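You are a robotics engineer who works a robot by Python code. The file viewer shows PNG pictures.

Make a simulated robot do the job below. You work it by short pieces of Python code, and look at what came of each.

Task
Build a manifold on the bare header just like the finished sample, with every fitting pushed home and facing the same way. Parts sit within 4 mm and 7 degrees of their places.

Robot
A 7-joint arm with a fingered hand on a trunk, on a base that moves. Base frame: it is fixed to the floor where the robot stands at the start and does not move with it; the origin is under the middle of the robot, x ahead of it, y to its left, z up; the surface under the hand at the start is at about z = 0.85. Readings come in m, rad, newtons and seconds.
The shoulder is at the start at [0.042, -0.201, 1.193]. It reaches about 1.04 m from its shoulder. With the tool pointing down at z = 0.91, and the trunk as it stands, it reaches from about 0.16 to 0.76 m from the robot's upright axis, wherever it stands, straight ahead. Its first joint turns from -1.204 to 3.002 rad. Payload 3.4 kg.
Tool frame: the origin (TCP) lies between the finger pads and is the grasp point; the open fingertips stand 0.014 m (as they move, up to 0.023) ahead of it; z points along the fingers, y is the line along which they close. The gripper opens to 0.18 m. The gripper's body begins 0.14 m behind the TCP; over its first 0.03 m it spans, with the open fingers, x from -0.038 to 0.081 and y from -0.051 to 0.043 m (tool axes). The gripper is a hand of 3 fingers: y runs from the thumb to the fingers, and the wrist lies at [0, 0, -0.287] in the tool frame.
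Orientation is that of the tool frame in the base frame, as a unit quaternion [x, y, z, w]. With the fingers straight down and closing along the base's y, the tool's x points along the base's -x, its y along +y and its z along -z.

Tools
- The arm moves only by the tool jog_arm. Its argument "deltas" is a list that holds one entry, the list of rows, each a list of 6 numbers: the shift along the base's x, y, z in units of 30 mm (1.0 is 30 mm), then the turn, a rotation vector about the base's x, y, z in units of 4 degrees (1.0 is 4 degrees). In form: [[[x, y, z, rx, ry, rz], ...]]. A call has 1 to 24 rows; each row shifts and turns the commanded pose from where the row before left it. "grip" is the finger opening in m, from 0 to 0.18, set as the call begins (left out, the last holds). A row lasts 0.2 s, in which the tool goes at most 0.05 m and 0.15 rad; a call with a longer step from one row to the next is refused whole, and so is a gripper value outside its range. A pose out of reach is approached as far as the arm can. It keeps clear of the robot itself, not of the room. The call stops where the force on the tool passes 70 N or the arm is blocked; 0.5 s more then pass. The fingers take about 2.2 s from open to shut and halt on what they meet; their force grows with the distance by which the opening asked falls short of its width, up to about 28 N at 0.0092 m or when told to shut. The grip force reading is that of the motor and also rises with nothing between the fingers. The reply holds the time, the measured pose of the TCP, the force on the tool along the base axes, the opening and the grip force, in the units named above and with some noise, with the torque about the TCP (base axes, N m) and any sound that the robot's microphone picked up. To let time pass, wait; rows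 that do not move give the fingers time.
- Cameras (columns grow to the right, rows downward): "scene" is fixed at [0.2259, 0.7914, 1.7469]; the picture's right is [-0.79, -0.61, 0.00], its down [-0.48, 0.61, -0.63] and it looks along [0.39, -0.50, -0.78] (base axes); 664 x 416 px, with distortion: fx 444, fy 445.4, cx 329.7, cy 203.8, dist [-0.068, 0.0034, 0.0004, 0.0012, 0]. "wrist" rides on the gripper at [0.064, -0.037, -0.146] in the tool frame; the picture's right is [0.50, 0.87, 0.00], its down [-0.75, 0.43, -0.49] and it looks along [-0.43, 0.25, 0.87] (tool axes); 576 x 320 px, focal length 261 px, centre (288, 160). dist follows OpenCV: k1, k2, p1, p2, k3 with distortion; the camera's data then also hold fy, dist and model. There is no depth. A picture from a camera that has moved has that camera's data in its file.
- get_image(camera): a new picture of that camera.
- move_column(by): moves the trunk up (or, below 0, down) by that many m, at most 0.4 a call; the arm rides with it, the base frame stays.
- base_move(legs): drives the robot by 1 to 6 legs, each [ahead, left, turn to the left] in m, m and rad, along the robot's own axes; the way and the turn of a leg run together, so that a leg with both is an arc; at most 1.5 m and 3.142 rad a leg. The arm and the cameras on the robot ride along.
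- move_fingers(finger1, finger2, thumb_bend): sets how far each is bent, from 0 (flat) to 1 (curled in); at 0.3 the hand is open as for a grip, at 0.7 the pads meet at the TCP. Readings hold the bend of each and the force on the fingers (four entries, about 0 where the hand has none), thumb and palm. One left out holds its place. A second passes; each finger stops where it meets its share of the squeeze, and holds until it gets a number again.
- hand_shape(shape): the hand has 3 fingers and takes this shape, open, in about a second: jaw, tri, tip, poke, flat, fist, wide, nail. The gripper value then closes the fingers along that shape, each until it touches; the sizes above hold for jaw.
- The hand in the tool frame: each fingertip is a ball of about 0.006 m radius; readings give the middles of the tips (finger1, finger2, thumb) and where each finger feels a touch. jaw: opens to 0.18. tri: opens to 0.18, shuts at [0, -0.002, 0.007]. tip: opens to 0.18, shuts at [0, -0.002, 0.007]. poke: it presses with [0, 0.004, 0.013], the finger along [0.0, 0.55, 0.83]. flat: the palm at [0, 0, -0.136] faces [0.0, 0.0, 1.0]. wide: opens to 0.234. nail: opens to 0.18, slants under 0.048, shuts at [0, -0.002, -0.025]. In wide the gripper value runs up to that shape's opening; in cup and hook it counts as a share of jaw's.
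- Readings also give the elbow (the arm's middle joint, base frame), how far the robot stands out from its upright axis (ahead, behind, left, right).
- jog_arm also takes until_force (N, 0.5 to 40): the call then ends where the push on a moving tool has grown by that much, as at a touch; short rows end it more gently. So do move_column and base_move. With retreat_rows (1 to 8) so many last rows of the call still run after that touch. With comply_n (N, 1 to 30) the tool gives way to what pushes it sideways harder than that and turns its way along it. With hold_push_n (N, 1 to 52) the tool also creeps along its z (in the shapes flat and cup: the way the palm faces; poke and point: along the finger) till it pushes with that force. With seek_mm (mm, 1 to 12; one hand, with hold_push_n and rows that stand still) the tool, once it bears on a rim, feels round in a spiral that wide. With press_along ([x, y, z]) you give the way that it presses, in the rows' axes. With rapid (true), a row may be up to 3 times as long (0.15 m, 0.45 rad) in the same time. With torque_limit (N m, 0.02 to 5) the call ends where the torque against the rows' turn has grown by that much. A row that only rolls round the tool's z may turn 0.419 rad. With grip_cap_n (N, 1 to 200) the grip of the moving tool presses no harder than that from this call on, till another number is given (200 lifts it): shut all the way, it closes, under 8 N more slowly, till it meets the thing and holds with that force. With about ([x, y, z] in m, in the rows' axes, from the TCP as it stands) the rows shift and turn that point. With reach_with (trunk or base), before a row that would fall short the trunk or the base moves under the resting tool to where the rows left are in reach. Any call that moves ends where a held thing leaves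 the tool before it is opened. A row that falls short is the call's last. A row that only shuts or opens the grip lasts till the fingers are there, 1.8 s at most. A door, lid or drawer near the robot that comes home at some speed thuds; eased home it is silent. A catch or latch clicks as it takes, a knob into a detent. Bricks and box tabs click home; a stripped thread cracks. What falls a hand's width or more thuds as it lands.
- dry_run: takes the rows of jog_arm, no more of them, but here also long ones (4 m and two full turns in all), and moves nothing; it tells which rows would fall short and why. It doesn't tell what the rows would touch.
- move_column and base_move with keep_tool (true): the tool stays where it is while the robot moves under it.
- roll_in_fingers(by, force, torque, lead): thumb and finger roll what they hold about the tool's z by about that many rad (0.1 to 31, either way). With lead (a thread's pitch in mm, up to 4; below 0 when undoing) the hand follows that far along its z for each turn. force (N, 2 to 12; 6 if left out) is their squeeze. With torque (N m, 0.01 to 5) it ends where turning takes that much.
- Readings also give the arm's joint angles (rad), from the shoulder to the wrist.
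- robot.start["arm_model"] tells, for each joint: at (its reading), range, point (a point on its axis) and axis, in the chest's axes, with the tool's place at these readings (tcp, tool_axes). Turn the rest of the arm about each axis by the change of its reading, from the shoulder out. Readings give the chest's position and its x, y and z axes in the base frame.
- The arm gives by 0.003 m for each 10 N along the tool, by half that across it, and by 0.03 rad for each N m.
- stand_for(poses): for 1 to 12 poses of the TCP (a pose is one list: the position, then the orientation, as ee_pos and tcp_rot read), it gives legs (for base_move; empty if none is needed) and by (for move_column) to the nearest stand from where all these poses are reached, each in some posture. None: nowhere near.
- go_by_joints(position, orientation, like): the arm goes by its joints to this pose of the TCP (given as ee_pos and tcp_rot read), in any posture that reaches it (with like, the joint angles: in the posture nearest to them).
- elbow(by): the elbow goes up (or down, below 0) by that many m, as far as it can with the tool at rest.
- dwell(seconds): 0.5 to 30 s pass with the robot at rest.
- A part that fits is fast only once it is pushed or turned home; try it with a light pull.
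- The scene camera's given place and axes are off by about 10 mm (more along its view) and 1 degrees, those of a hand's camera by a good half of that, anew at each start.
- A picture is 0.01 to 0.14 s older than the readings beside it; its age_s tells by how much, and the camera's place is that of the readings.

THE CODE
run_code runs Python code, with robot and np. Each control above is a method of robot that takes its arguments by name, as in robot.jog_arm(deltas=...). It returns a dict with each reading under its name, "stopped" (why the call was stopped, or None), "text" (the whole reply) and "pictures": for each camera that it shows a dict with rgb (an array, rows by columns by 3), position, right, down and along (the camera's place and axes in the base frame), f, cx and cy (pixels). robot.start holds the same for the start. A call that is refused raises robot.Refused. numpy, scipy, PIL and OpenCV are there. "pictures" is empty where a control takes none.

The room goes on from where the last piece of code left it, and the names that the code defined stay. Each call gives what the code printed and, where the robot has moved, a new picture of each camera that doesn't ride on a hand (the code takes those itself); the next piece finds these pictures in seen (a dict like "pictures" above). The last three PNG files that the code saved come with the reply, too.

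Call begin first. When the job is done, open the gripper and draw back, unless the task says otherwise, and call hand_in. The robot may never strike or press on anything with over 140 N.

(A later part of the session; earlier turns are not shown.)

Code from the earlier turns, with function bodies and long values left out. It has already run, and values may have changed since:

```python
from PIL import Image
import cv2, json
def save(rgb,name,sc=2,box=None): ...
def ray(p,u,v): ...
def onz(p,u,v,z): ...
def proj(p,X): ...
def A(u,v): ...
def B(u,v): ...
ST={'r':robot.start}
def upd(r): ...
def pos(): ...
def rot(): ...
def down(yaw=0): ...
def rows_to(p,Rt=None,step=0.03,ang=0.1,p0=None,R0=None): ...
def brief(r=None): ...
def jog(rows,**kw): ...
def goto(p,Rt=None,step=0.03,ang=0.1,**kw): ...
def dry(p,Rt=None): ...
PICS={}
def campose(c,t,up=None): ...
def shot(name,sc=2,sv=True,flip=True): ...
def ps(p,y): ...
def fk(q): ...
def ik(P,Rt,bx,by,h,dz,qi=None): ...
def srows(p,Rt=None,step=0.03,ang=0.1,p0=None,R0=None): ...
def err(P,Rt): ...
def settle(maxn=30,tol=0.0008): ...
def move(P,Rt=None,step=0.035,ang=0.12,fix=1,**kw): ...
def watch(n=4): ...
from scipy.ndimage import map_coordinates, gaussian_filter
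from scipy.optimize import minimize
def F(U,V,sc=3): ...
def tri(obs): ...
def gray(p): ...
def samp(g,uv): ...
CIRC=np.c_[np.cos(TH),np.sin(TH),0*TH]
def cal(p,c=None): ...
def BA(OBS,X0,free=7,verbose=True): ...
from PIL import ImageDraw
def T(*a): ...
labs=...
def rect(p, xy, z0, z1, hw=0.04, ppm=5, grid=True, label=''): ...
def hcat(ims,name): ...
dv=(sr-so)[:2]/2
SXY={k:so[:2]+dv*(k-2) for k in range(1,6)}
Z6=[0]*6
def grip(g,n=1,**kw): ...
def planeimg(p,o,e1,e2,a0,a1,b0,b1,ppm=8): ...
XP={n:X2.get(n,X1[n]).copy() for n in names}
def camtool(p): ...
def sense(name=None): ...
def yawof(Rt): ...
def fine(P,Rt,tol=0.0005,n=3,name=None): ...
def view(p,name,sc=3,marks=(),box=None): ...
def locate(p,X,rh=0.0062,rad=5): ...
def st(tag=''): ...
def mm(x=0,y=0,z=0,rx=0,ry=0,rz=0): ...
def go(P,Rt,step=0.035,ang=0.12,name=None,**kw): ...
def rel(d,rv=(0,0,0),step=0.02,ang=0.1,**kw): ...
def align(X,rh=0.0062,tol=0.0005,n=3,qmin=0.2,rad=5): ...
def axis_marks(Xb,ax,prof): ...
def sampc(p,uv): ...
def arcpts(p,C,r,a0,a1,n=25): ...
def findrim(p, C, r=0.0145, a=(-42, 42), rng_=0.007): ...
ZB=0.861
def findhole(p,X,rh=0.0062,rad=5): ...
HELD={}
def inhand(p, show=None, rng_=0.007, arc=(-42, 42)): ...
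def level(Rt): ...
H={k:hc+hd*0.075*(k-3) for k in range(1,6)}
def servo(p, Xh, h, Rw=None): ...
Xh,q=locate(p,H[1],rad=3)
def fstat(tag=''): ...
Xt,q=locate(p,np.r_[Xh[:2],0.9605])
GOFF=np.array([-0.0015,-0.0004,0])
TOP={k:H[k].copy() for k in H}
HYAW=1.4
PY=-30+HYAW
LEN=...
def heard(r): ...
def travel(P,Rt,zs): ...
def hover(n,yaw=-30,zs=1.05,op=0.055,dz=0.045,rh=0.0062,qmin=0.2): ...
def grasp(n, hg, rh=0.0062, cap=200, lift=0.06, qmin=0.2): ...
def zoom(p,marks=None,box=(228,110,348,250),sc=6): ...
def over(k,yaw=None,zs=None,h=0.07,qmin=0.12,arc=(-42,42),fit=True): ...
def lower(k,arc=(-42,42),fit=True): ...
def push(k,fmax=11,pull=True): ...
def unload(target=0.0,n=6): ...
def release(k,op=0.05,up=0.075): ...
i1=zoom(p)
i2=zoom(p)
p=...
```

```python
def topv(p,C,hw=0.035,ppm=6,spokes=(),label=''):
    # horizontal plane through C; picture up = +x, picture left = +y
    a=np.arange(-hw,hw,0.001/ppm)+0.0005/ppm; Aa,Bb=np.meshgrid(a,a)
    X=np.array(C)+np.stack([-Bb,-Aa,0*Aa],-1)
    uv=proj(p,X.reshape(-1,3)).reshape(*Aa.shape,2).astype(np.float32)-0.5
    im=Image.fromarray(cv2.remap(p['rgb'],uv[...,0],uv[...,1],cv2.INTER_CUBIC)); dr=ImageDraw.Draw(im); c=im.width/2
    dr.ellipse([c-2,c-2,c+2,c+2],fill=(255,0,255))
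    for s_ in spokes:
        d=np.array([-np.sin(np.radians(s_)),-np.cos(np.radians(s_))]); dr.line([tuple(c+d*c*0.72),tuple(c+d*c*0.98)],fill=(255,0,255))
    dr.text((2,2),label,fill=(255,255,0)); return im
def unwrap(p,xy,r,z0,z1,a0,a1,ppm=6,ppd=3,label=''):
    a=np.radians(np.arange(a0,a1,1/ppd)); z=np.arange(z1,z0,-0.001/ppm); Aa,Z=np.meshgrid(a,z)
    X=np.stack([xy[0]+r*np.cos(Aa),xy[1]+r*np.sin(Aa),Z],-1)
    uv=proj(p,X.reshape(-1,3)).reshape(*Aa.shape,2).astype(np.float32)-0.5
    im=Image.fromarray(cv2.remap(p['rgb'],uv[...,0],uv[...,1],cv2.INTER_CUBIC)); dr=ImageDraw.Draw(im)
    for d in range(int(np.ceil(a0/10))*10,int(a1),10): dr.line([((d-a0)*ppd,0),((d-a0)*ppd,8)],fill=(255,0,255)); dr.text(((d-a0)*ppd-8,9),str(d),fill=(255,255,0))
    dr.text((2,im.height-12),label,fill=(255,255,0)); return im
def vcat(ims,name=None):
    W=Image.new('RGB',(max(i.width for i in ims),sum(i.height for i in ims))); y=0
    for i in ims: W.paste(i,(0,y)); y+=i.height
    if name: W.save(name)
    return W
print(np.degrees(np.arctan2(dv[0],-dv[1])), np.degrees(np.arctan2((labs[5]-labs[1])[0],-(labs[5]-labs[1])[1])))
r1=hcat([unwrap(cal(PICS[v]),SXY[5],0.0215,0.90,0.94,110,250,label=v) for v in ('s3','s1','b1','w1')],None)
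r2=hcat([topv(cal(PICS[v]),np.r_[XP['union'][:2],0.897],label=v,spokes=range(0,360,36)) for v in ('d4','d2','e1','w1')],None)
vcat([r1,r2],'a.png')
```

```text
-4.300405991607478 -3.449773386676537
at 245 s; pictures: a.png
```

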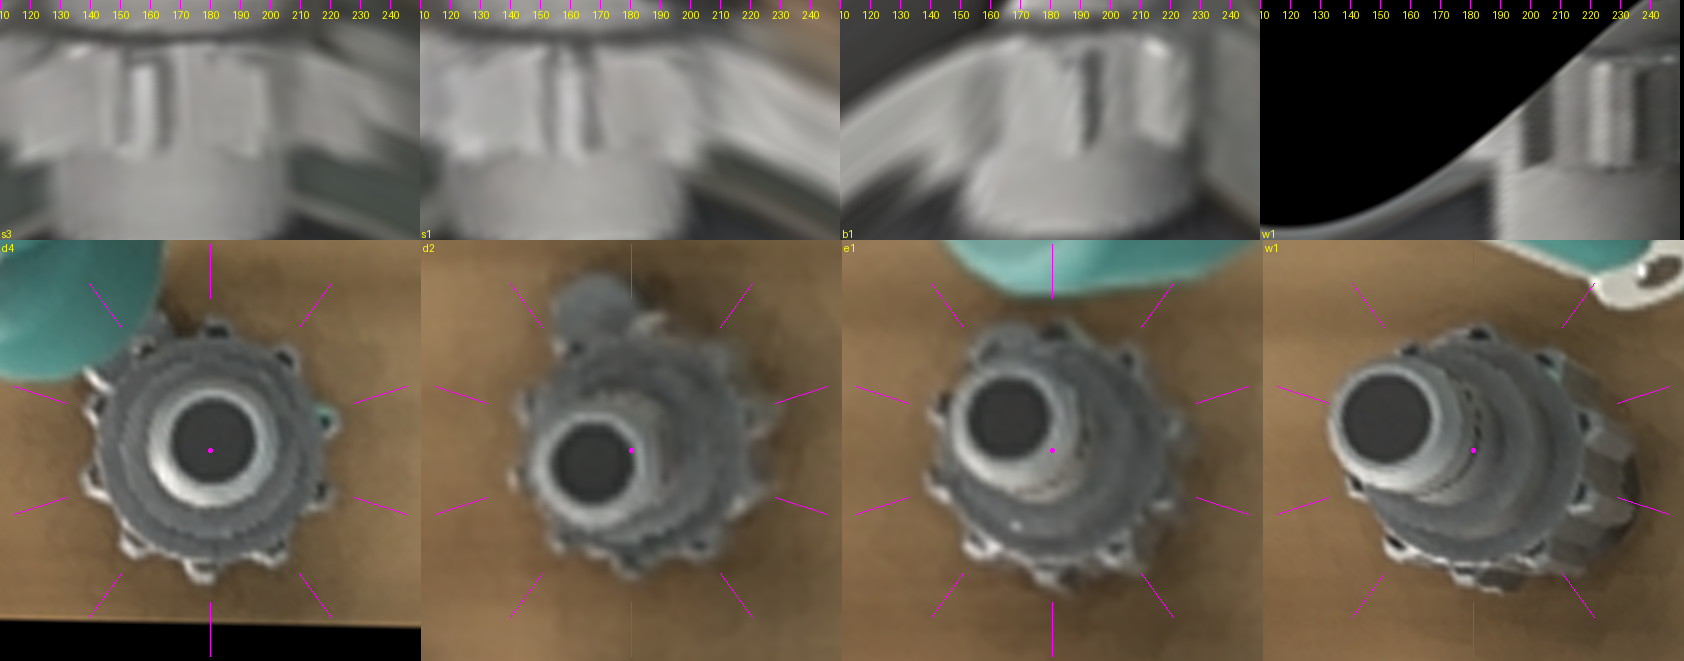

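```python
hover('union',yaw=PY+13)
p=grasp('union',0.042); inhand(p,rng_=0.003)
C=p['tcp']+p['tcprot'].apply(GOFF+[0,0,HELD['L']-HELD['top']-0.035])
hcat([zoom(p),topv(p,C,spokes=np.arange(0,360,36)-3.7,ppm=8)],'a.png')
```

```text
align [0.3 1.2] q 0.83
 align [0.3 1.3] q 0.82
 align [-0.4 -0.5] q 0.79
union moved by [0.8 1.1 0. ]
 down [-0.1 -0.8 12.2] q 0.77 tcp z 0.9095 0.9103
 grip 0.0345 [9.4, 9.5, 0.0, 0.1, 10.0, 0.0] [[0.0187, 0.0102, 0.0129], [-0.0226, 0.0106, 0.0128], [-0.0008, -0.0208, 0.0132]] [0.07, -0.17, 4.67]
 lifted [487.3 260.7 970.1] F [-0.4, 0.6, -1.6] T [-0.02, 0.01, 0.03] op 0.0353 None []
 inhand t [ -1.3   2.  -11.9] b [-0.2  0.9 49.1] world tilt [1.4 0.8] q 0.73 38
at 262 s; pictures: scene, a.png
```

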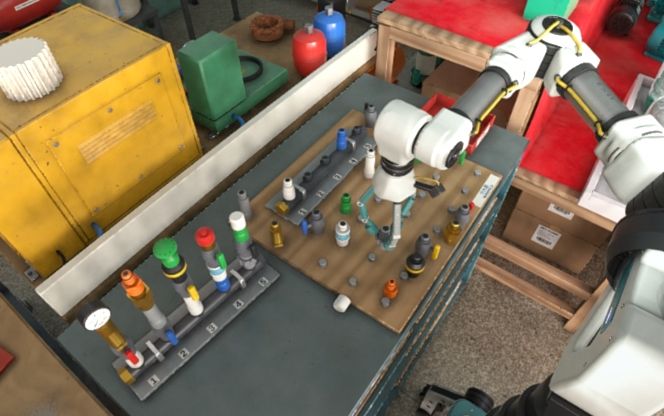

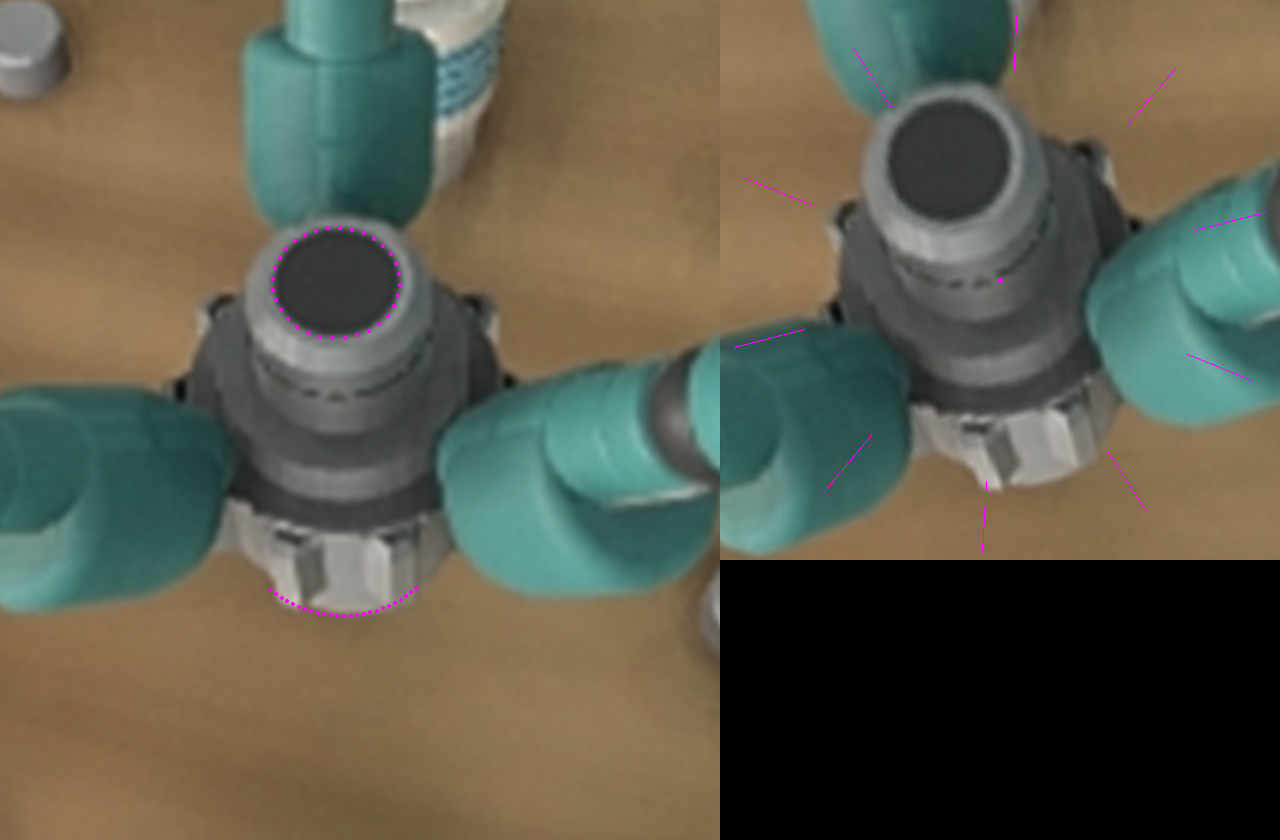

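```python
print(ST['r']['finger forces'],ST['r'].get('touch'))
rel([0,0,-0.048],step=0.015); r=jog([mm(0,0,-1)]*14+[Z6]*3,until_force=2); fstat('set')
grip(0.062); p=st('open')
rel([0,0,0.01]); Xn=align(XP['union']); XP['union']=Xn; p=sense()
topv(p,np.r_[Xn[:2],0.898],spokes=np.arange(0,360,36)-3.7,ppm=8).save('a.png')
```

```text
[25.0, 24.7, 0.0, 0.0, 27.0, 0.0] [[0.0177, 0.0106, 0.0127], [-0.0221, 0.0107, 0.0135], [-0.0024, -0.0201, 0.0112]]
STOPPED stopped in row 12: the force on the tool changed by as much as was asked; the commanded pose now lies on the row's line, as far along as the tool got
set [485.6 262.1 912. ] F [-0.4, 0.1, -0.3] T [0.05, -0.01, 0.02] op 0.0353 stopped in row 12: the force on the tool changed by as much as was asked; the commanded pose now lies on the row's line, as far along as the tool got []
open [486.1 260.4 912.2] [485.8 262.  911.8] tilt [-0.19 -0.12] yaw -15.44 268.1
 align [-0.5 -1.3] q 0.77
 align [-0.1 -0.5] q 0.77
 align [ 0.1 -0. ] q 0.77
at 270 s; pictures: scene, a.png
```

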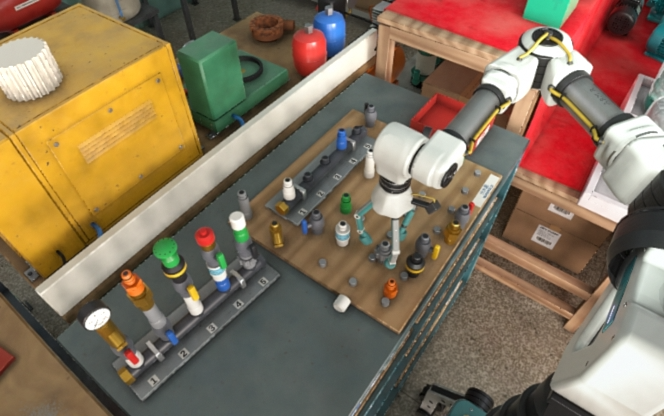

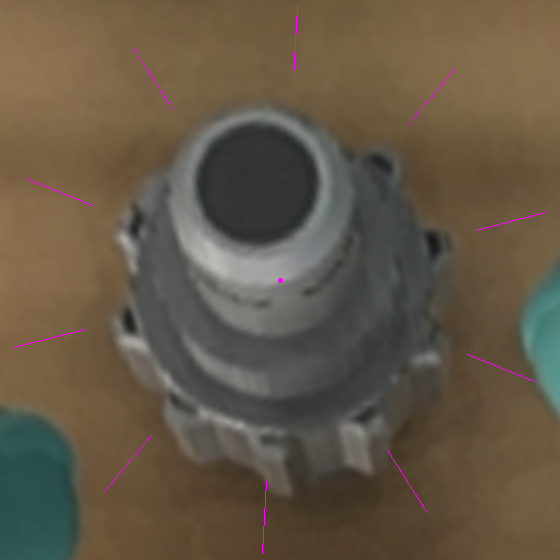

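```python
p=grasp('union',0.028); inhand(p,rng_=0.003); print(ST['r']['finger forces'],ST['r'].get('touch'))
C=p['tcp']+p['tcprot'].apply(GOFF+[0,0,HELD['L']-HELD['top']-0.037])
hcat([zoom(p),topv(p,C,spokes=np.arange(0,360,36)-3.7,ppm=8)],'a.png')
```

```text
down [ 0.1  0.1 25.3] q 0.76 tcp z 0.8963 0.8961
 grip 0.0396 [25.6, 26.3, 0.0, 0.0, 27.7, 0.1] [[0.0174, 0.0113, 0.0072], [-0.0202, 0.014, 0.0079], [0.0001, -0.02, 0.0062]] [-0.44, 0.06, 0.04]
 lifted [485.3 260.4 954.2] F [0.9, -0.5, -1.3] T [-0.03, -0.01, 0.01] op 0.0399 None []
 inhand t [ -2.6   3.1 -25.9] b [-1.1  1.7 35.1] world tilt [1.8 0.8] q 0.77 45
[25.0, 28.0, 0.0, 0.0, 27.7, 0.1] [[0.0171, 0.0116, 0.0051], [-0.021, 0.0128, 0.0069], [-0.0008, -0.0203, 0.0068]]
at 276 s; pictures: scene, a.png
```

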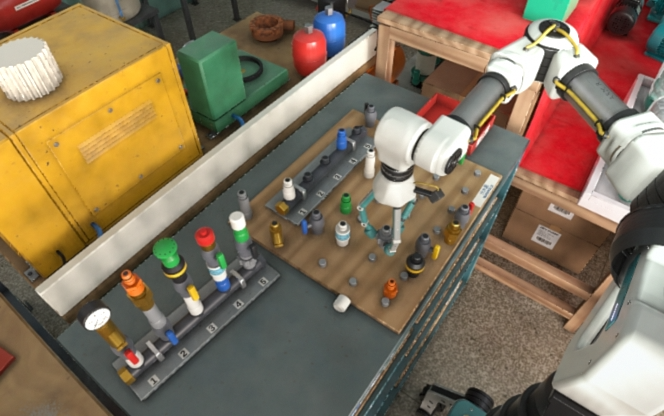

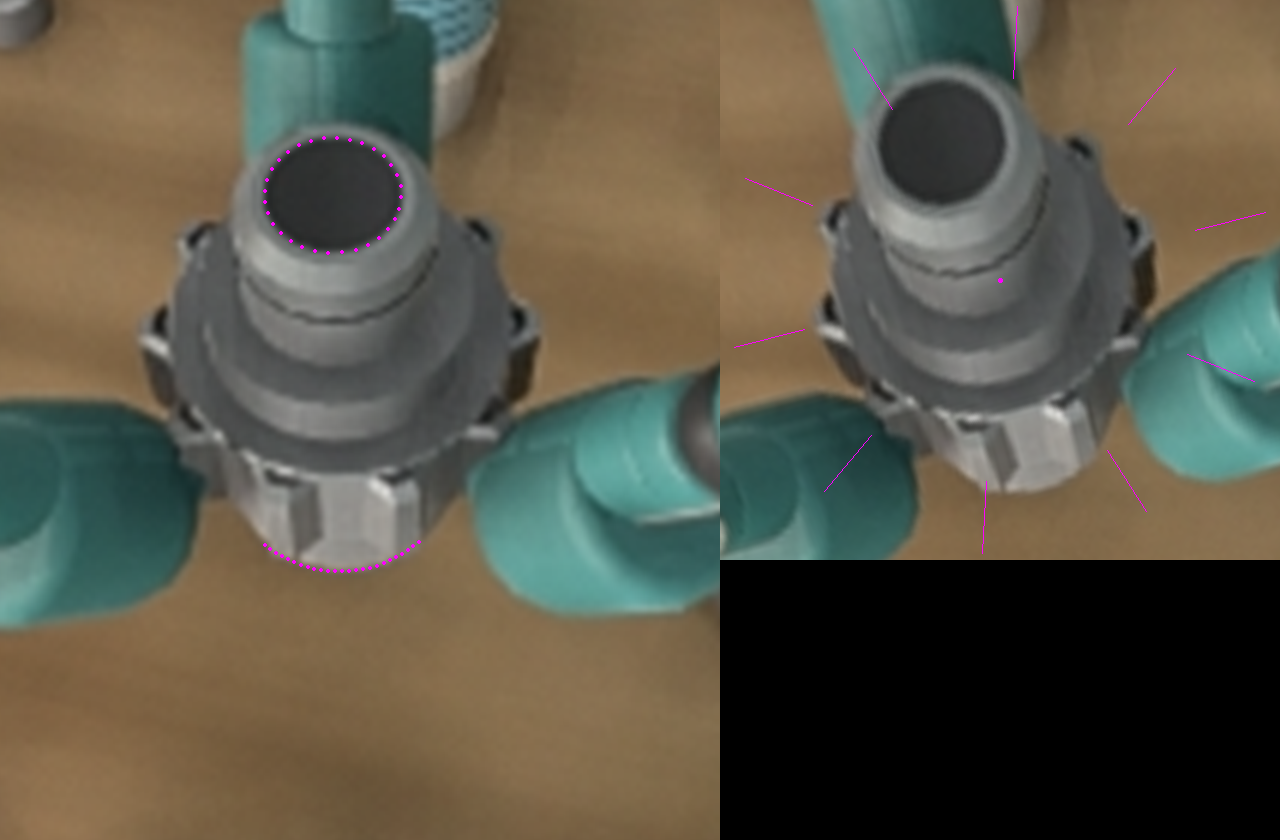

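```python
def place(k,op=0.05,zs=1.04,yaw=None,arc=(-42,42),fit=True):
    p=over(k,yaw=yaw,zs=zs,arc=arc,fit=fit); i1=zoom(p,sc=5)
    p=lower(k,arc=arc,fit=fit); i2=zoom(p,sc=5)
    try:
        if push(k): p=release(k,op=op)
    finally: hcat([i1,i2,zoom(sense(),[],sc=5)],'a.png')
place(5,op=0.06)
```

```text
inhand t [ -2.3   2.9 -25.9] b [-1.2  1.4 35.1] world tilt [1.7 0.7] q 0.84 95
 port [0.3 0.5 0. ] q 0.27 rel [  0.2  -0.1 -70.7]
 inhand t [ -2.4   2.9 -25.9] b [-1.2  1.4 35.1] world tilt [-0.1  0. ] q 0.93 89
 port [-1.6  0.2  0. ] q 0.29 rel [ -1.7  -0.4 -67.1]
 inhand t [ -1.4   1.8 -26. ] b [-0.5  0.5 35.1] world tilt [-0.5 -0.1] q 0.93 105
 near [ 0.9  0.1 -6.1]
 d 6.0 [766.8 -30.6 947.5] F [0.87, -0.37, 0.19] T [0.0, 0.02, 0.01] op 0.0399 None []
  d 8.1 F [1.24 0.55 0.49] []
  d 8.7 F [ 1.21  0.56 -0.06] []
  d 13.0 F [ 0.24 -0.08 -0.41] []
  d 14.5 F [ 0.82  0.24 -0.09] []
  d 15.7 F [1.38 0.55 2.68] []
  d 16.1 F [ 2.32 -0.38  5.85] ['heard: snap']
  d 14.9 F [ 1.88 -0.17  8.67] []
  d 15.2 F [ 1.18 -0.59 11.87] []
 pull [1.95, 0.8, -2.46] rise -0.6 []
 top [ 1.1 -0.4  0. ] q 0.89 [ 0.76931364 -0.02960052  0.96444388]
at 308 s; pictures: scene, a.png
```

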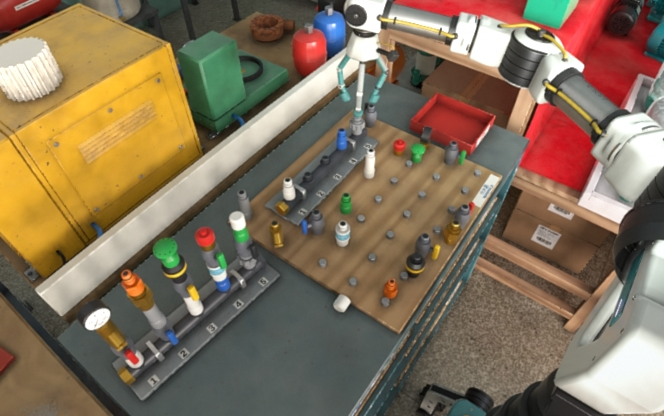

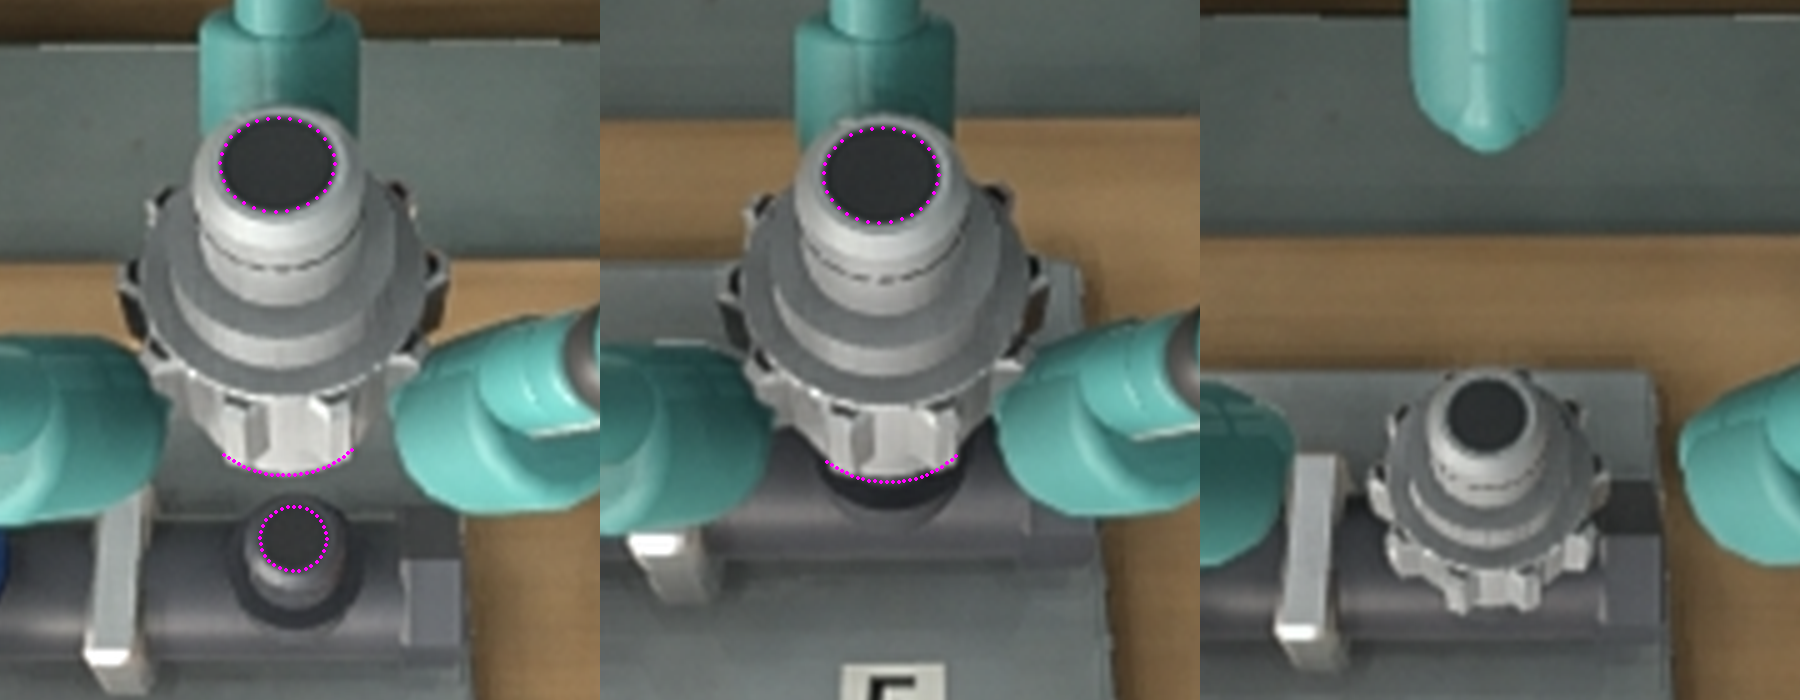

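```python
def show(lst,z,hw=0.045,ppm=4):
    return hcat([topv(cal(PICS[v]),np.r_[XP[n][:2],z],hw=hw,ppm=ppm,label=n+' '+v,spokes=range(0,360,30)) for n,v in lst],None)
vcat([show([('vblue','c4'),('vblue','d4'),('vblue','b5'),('vred','b4'),('vred','b5')],0.915),
show([('vyellow','b5'),('vyellow','c3'),('vgreen','b3'),('vgreen','c3'),('vgreen','d2')],0.915),
show([('vblack','b3'),('vblack','c3'),('vblack','over5')],0.915),show([('Y','c4'),('Y','b1'),('Y','d2'),('Y','c2')],0.885)],'a.png')
```

```text
at 308 s; pictures: a.png
```

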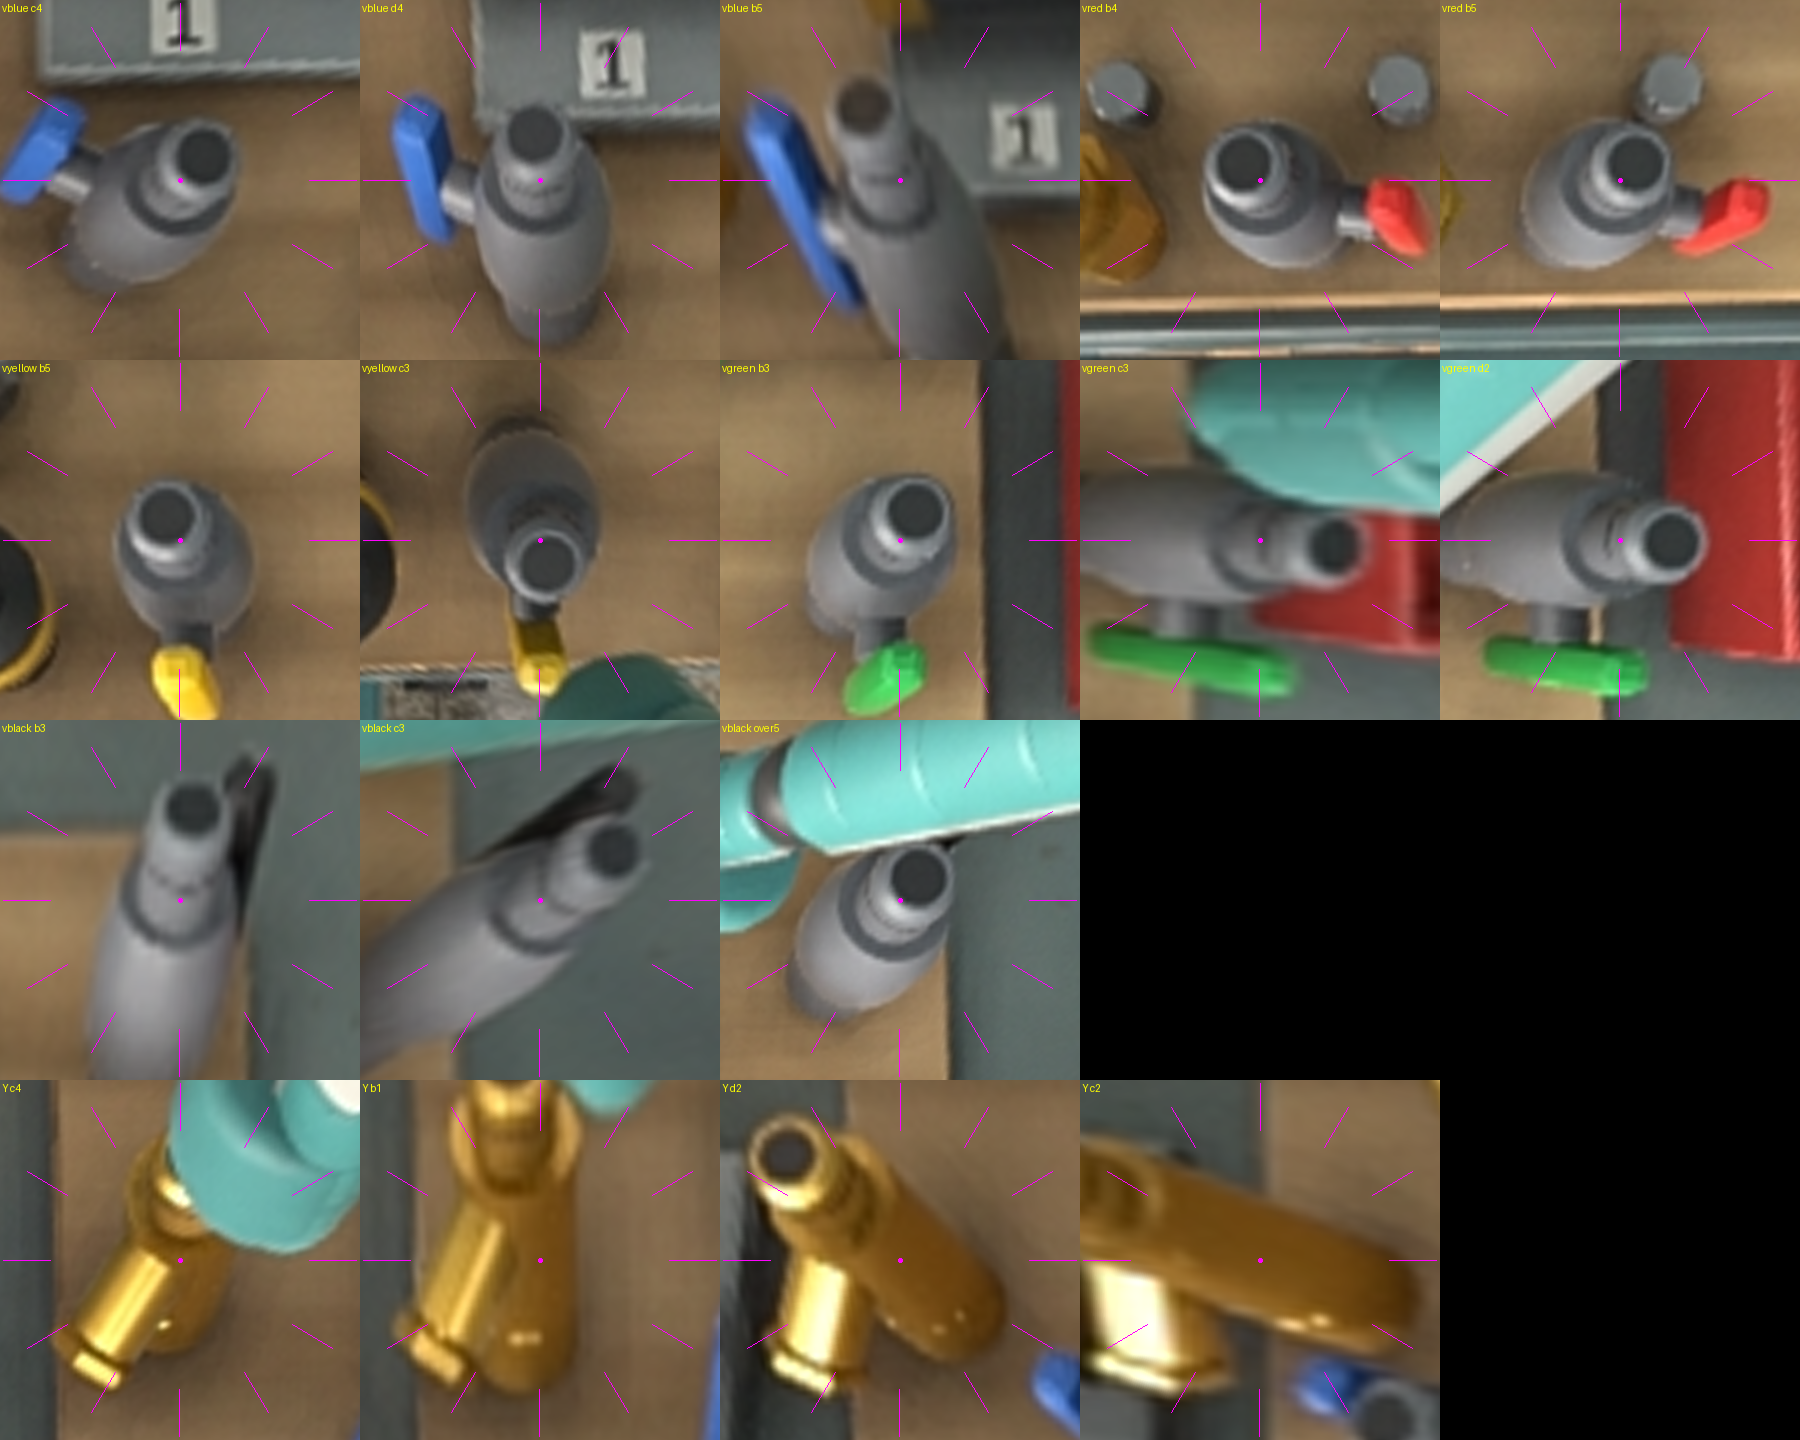

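```python
def cmask(p,col):
    a=p['rgb'].astype(float); r,g,b=a[...,0],a[...,1],a[...,2]
    return {'blue':(b-r)/(a.sum(2)+30)>0.16,'red':((r-g)/(a.sum(2)+30)>0.2),'green':((g-np.maximum(r,b))/(a.sum(2)+30)>0.12),'yellow':((np.minimum(r,g)-b)/(a.sum(2)+30)>0.2)&(r>150),'black':a.max(2)<55}[col]
def frame(Xb,ax,az):
    ax=np.array(ax,float); e=np.array([np.cos(np.radians(az)),np.sin(np.radians(az)),0]); e=e-ax*(e@ax); e/=np.linalg.norm(e)
    return np.c_[e,np.cross(ax,e),ax]
HB=dict(r0=0.029,r1=0.037,w=0.0062,z0=0.008,z1=0.057)
def hbox(Xb,ax,az):
    M=frame(Xb,ax,az); c=0.003
    pts=[[r,s*(HB['w']-(c if t else 0)),z+(0 if t else sg*c)] for r in (HB['r0'],HB['r1']) for s in(-1,1) for z,sg in((HB['z0'],1),(HB['z1'],-1)) for t in (0,1)]
    return Xb+np.array(pts)@M.T
def handle_az(p,Xb,ax,az0,col,span=14):
    m=cv2.resize(cmask(p,col).astype(np.float32),None,fx=4,fy=4,interpolation=cv2.INTER_LINEAR)-0.5
    azs=np.arange(az0-span,az0+span+.01,0.5); sc=[]
    for az in azs:
        h=cv2.convexHull((proj(p,hbox(Xb,ax,az))*4*16-8).astype(np.int32)); k=np.zeros(m.shape,np.uint8); cv2.fillConvexPoly(k,h,1,shift=4); sc.append(m[k>0].sum()/max(k.sum(),1))
    sc=np.array(sc); w=np.clip(sc-(sc.max()-0.08),0,None); az=(azs*w).sum()/w.sum()
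    return az,sc.max()+0.5
Xn=hover('vblue',yaw=-147,op=0.06)
p=sense('hv'); Xn,q=locate(p,Xn); Xb=np.r_[Xn[:2],ZB]; az,q=handle_az(p,Xb,[0,0,1],63,'blue'); print(az,q,ST['r']['joint angles'])
view(p,'a',5,[hbox(Xb,[0,0,1],az)],(168,110,408,290))
```

```text
align [-1.4 -0.7] q 0.56
 align [ 0.1 -0.2] q 0.61
vblue moved by [-2.1 -0.9  0. ]
64.91193098684509 0.7416471674876848 [1.529, 0.454, -1.445, 1.604, 1.508, -1.669, 2.142]
at 319 s; pictures: scene, a.png
```

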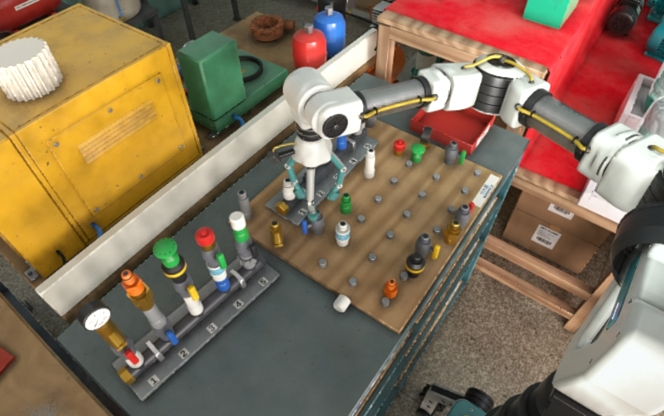

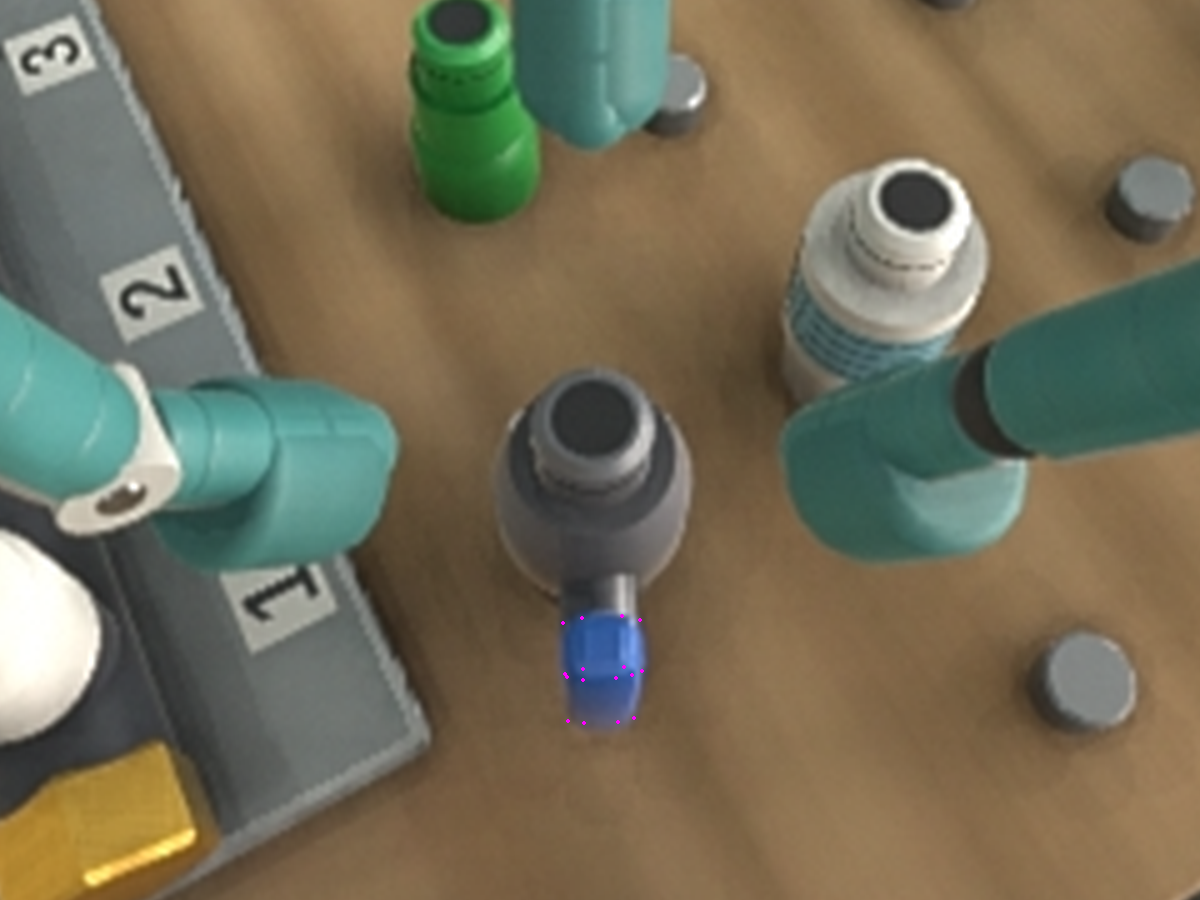

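```python
rel([0,0,0],(0,0,az-210-yawof(p['tcprot'])))
p=grasp('vblue',0.036); zoom(p,[],box=(228,100,348,280)).save('a.png')
```

```text
down [ 1.1 -0.2 25.5] q 0.63 tcp z 0.9051 0.9036
 grip 0.0338 [18.2, 17.9, 0.1, 0.1, 18.9, 0.0] [[0.0147, 0.0085, 0.0068], [-0.0156, 0.0088, 0.0064], [0.0001, -0.0175, 0.0067]] [-0.08, -0.1, 0.03]
 lifted [662.4 287.4 963.2] F [-0.3, 0.8, 0.0] T [0.0, 0.02, 0.05] op 0.0337 None []
at 329 s; pictures: scene, a.png
```

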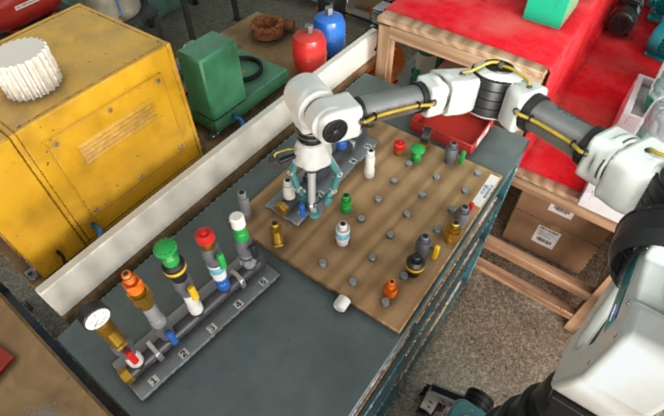

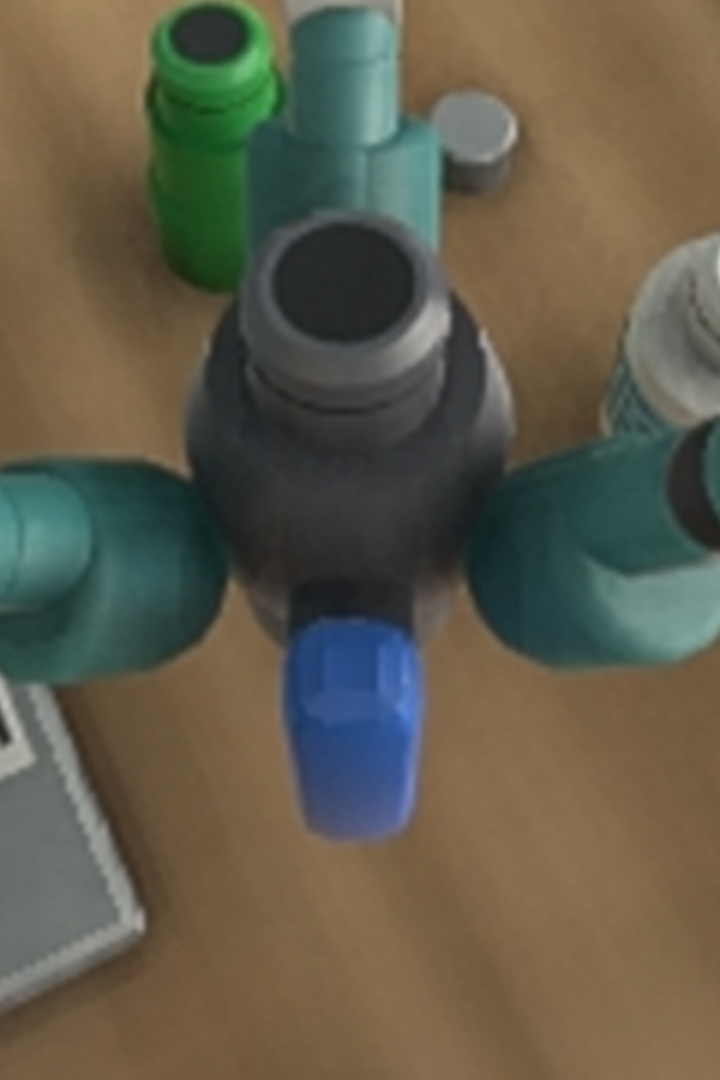

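```python
def cscore(p,col):
    k='cs'+col
    if k not in p:
        a=p['rgb'].astype(float); r,g,b=a[...,0],a[...,1],a[...,2]; s_=a.sum(2)+30
        v={'blue':((b-r)/s_-0.04)/0.16,'red':((r-g)/s_-0.12)/0.16,'green':((g-np.maximum(r,b))/s_-0.04)/0.16,'yellow':((np.minimum(r,g)-b)/s_-0.12)/0.12,'black':(75-a.max(2))/30}[col]
        p[k]=gaussian_filter(np.clip(v,0,1),0.6)
    return p[k]
from scipy.spatial import ConvexHull
def hull_score(p,pts,col):
    uv=proj(p,pts); h=uv[ConvexHull(uv).vertices]; g=cscore(p,col); tot=0; Ls=0
    for a,b in zip(h,np.roll(h,-1,0)):
        L=np.linalg.norm(b-a)
        if L<1e-6: continue
        n=np.array([(b-a)[1],-(b-a)[0]])/L; q=a+(b-a)*np.linspace(0.08,0.92,6)[:,None]
        tot+=L*(samp(g,q-n*1.0)-samp(g,q+n*1.0)).mean(); Ls+=L
    return tot/Ls
def nm(f,x0,st_):
    x0=np.array(x0,float); return minimize(f,x0,method='Nelder-Mead',options=dict(xatol=1e-2,fatol=1e-5,maxfev=800,initial_simplex=x0+np.r_[np.zeros((1,len(x0))),np.diag(st_)]))
p=PICS['pre_vblue']; p=cal(p); Xt,q=locate(p,XP['vblue']); Xb=np.r_[Xt[:2],ZB]
def f(x):
    HB.update(r0=x[1]/1000,r1=x[2]/1000,w=x[3]/1000); return -hull_score(p,hbox(Xb,[0,0,1],x[0]),'blue')
s_=nm(f,[65,29,37,6.2],[1,.5,.5,.3]); print(s_.x,s_.fun); f(s_.x)
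i0=zoom(p,[hbox(Xb,[0,0,1],s_.x[0])],box=(228,100,348,280),sc=5)
def inhand_valve(p,col):
    Rt=p['tcprot']; P=p['tcp']
    Xt,q=locate(p,P+Rt.apply(HELD['t']),0.0062,8); HELD['t']=Rt.inv().apply(Xt-P)
    B0=Xt-Rt.apply([0,0,-1])*HELD['L']; az0=yawof(Rt)+HELD.get('daz',210)
    def pose(x):
        Xb=B0+np.r_[x[:2]/1000,0]; ax=(Xt-Xb)/np.linalg.norm(Xt-Xb); return Xb,ax
    f=lambda x:-hull_score(p,hbox(*pose(x),x[2]),col)+0.002*(x[0]**2+x[1]**2)
    b=min((nm(f,[0,0,az0+d],[.7,.7,1.5]) for d in (-5,0,5)),key=lambda s:s.fun)
    Xb,ax=pose(b.x); HELD['b']=Rt.inv().apply(Xb-P); HELD['daz']=b.x[2]-yawof(Rt)
    HELD['marks']=[Xt+CIRC*0.0066,hbox(Xb,ax,b.x[2])]
    print(' inhand t',(HELD['t']*1000).round(1),'b',(HELD['b']*1000).round(1),'world tilt',np.degrees(ax[:2]).round(1),'az %.1f daz %.1f'%(b.x[2],HELD['daz']),'q %.2f %.2f'%(q,-b.fun))
    return Xt,Xb,ax
p=sense(); inhand_valve(p,'blue')
hcat([i0,zoom(p,box=(228,100,348,280),sc=5)],'a.png')
```

```text
[65.08059644 28.56084357 34.02228107  6.07189092] -0.5469795241680472
 inhand t [  0.4  -0.4 -27.6] b [ 0.7 -1.8 42.4] world tilt [ 0.8 -1.2] az 65.0 daz 210.3 q 0.63 0.59
at 329 s; pictures: a.png
```

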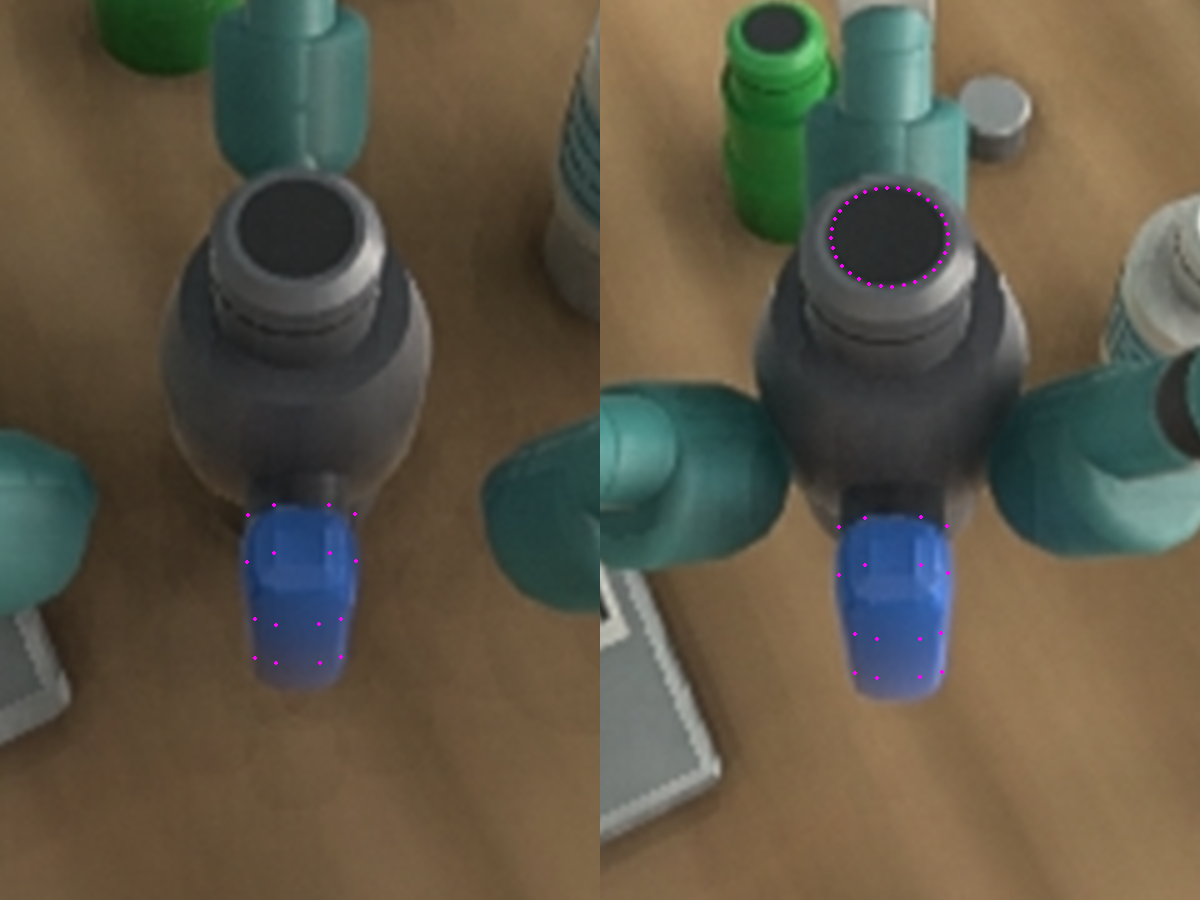

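```python
def hull_score(p,pts,col):
    uv=proj(p,pts); h=uv[ConvexHull(uv).vertices]; a=h; b=np.roll(h,-1,0); L=np.linalg.norm(b-a,axis=1)+1e-9
    n=np.c_[(b-a)[:,1],-(b-a)[:,0]]/L[:,None]; q=a[:,None]+(b-a)[:,None]*np.linspace(0.08,0.92,6)[None,:,None]
    d=np.linalg.norm(sampc(p,q-n[:,None]*0.9)-sampc(p,q+n[:,None]*0.9),axis=-1)
    return (np.sqrt(d/100).mean(1)*L).sum()/L.sum()
p=cal(PICS['pre_vblue']); Xt,q=locate(p,XP['vblue']); Xb=np.r_[Xt[:2],ZB]
def f(x):
    HB.update(r0=x[1]/1000,r1=x[2]/1000,w=x[3]/1000); return -hull_score(p,hbox(Xb,[0,0,1],x[0]),'blue')
s_=nm(f,[65,28.6,37.5,6.1],[1,.5,.5,.3]); print(s_.x,s_.fun); f(s_.x)
i0=zoom(p,[hbox(Xb,[0,0,1],s_.x[0])],box=(228,100,348,280),sc=5)
p=sense(); inhand_valve(p,'blue'); i1=zoom(p,box=(228,100,348,280),sc=5)
def over_valve(k,col,zs,h=0.03,side=0.024,qmin=0.12,fitf=None):
    fitf=fitf or inhand_valve
    Rl=down(180+HYAW-HELD['daz']); P=TOP[k]+[0.0,side,0.07]-Rl.apply(HELD['b'])
    p=travel(P,Rl,zs); p=sense('over%d'%k); fitf(p,col)
    Rl=down(180+HYAW-HELD['daz'])
    Xh,q=locate(p,TOP[k],rad=4); print(' port',((Xh-TOP[k])*1000).round(1),'q %.2f'%q)
    HELD['marks']+=[Xh+CIRC*0.0066]; im=zoom(p,box=(228,100,348,280),sc=5)
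    if q<qmin or np.linalg.norm(Xh-TOP[k])>0.005: im.save('a.png'); raise RuntimeError('port not seen')
    Xh=0.5*(Xh+TOP[k])
    servo(p,Xh,h,Rl); p=sense(); Xt,Xb,ax=fitf(p,col); print(' rel',((Xh-Xb)*1000).round(1))
    HELD['Xh']=Xh; HELD['Rw']=down(180+HYAW-HELD['daz']); HELD['p']=p
    return im
i2=over_valve(2,'blue',1.05)
hcat([i0,i1,i2],'a.png')
```

```text
[65.09842916 28.76356485 37.36948079  6.02361142] -0.5771377656673804
 inhand t [  0.4  -0.3 -27.6] b [ 0.1 -1.1 42.4] world tilt [ 0.9 -0.5] az 65.5 daz 210.8 q 0.64 0.66
 inhand t [  0.7  -0.1 -27.6] b [ 0.8 -0.6 42.4] world tilt [-0.   0.2] az 181.7 daz 210.8 q 0.67 0.71
 port [-0.7  0.7  0. ] q 0.30
 inhand t [  0.7  -0.2 -27.6] b [ 0.9 -0.6 42.4] world tilt [0.2 0.1] az 181.0 daz 210.6 q 0.66 0.68
 rel [ -0.3   1.1 -31.6]
at 340 s; pictures: scene, a.png
```

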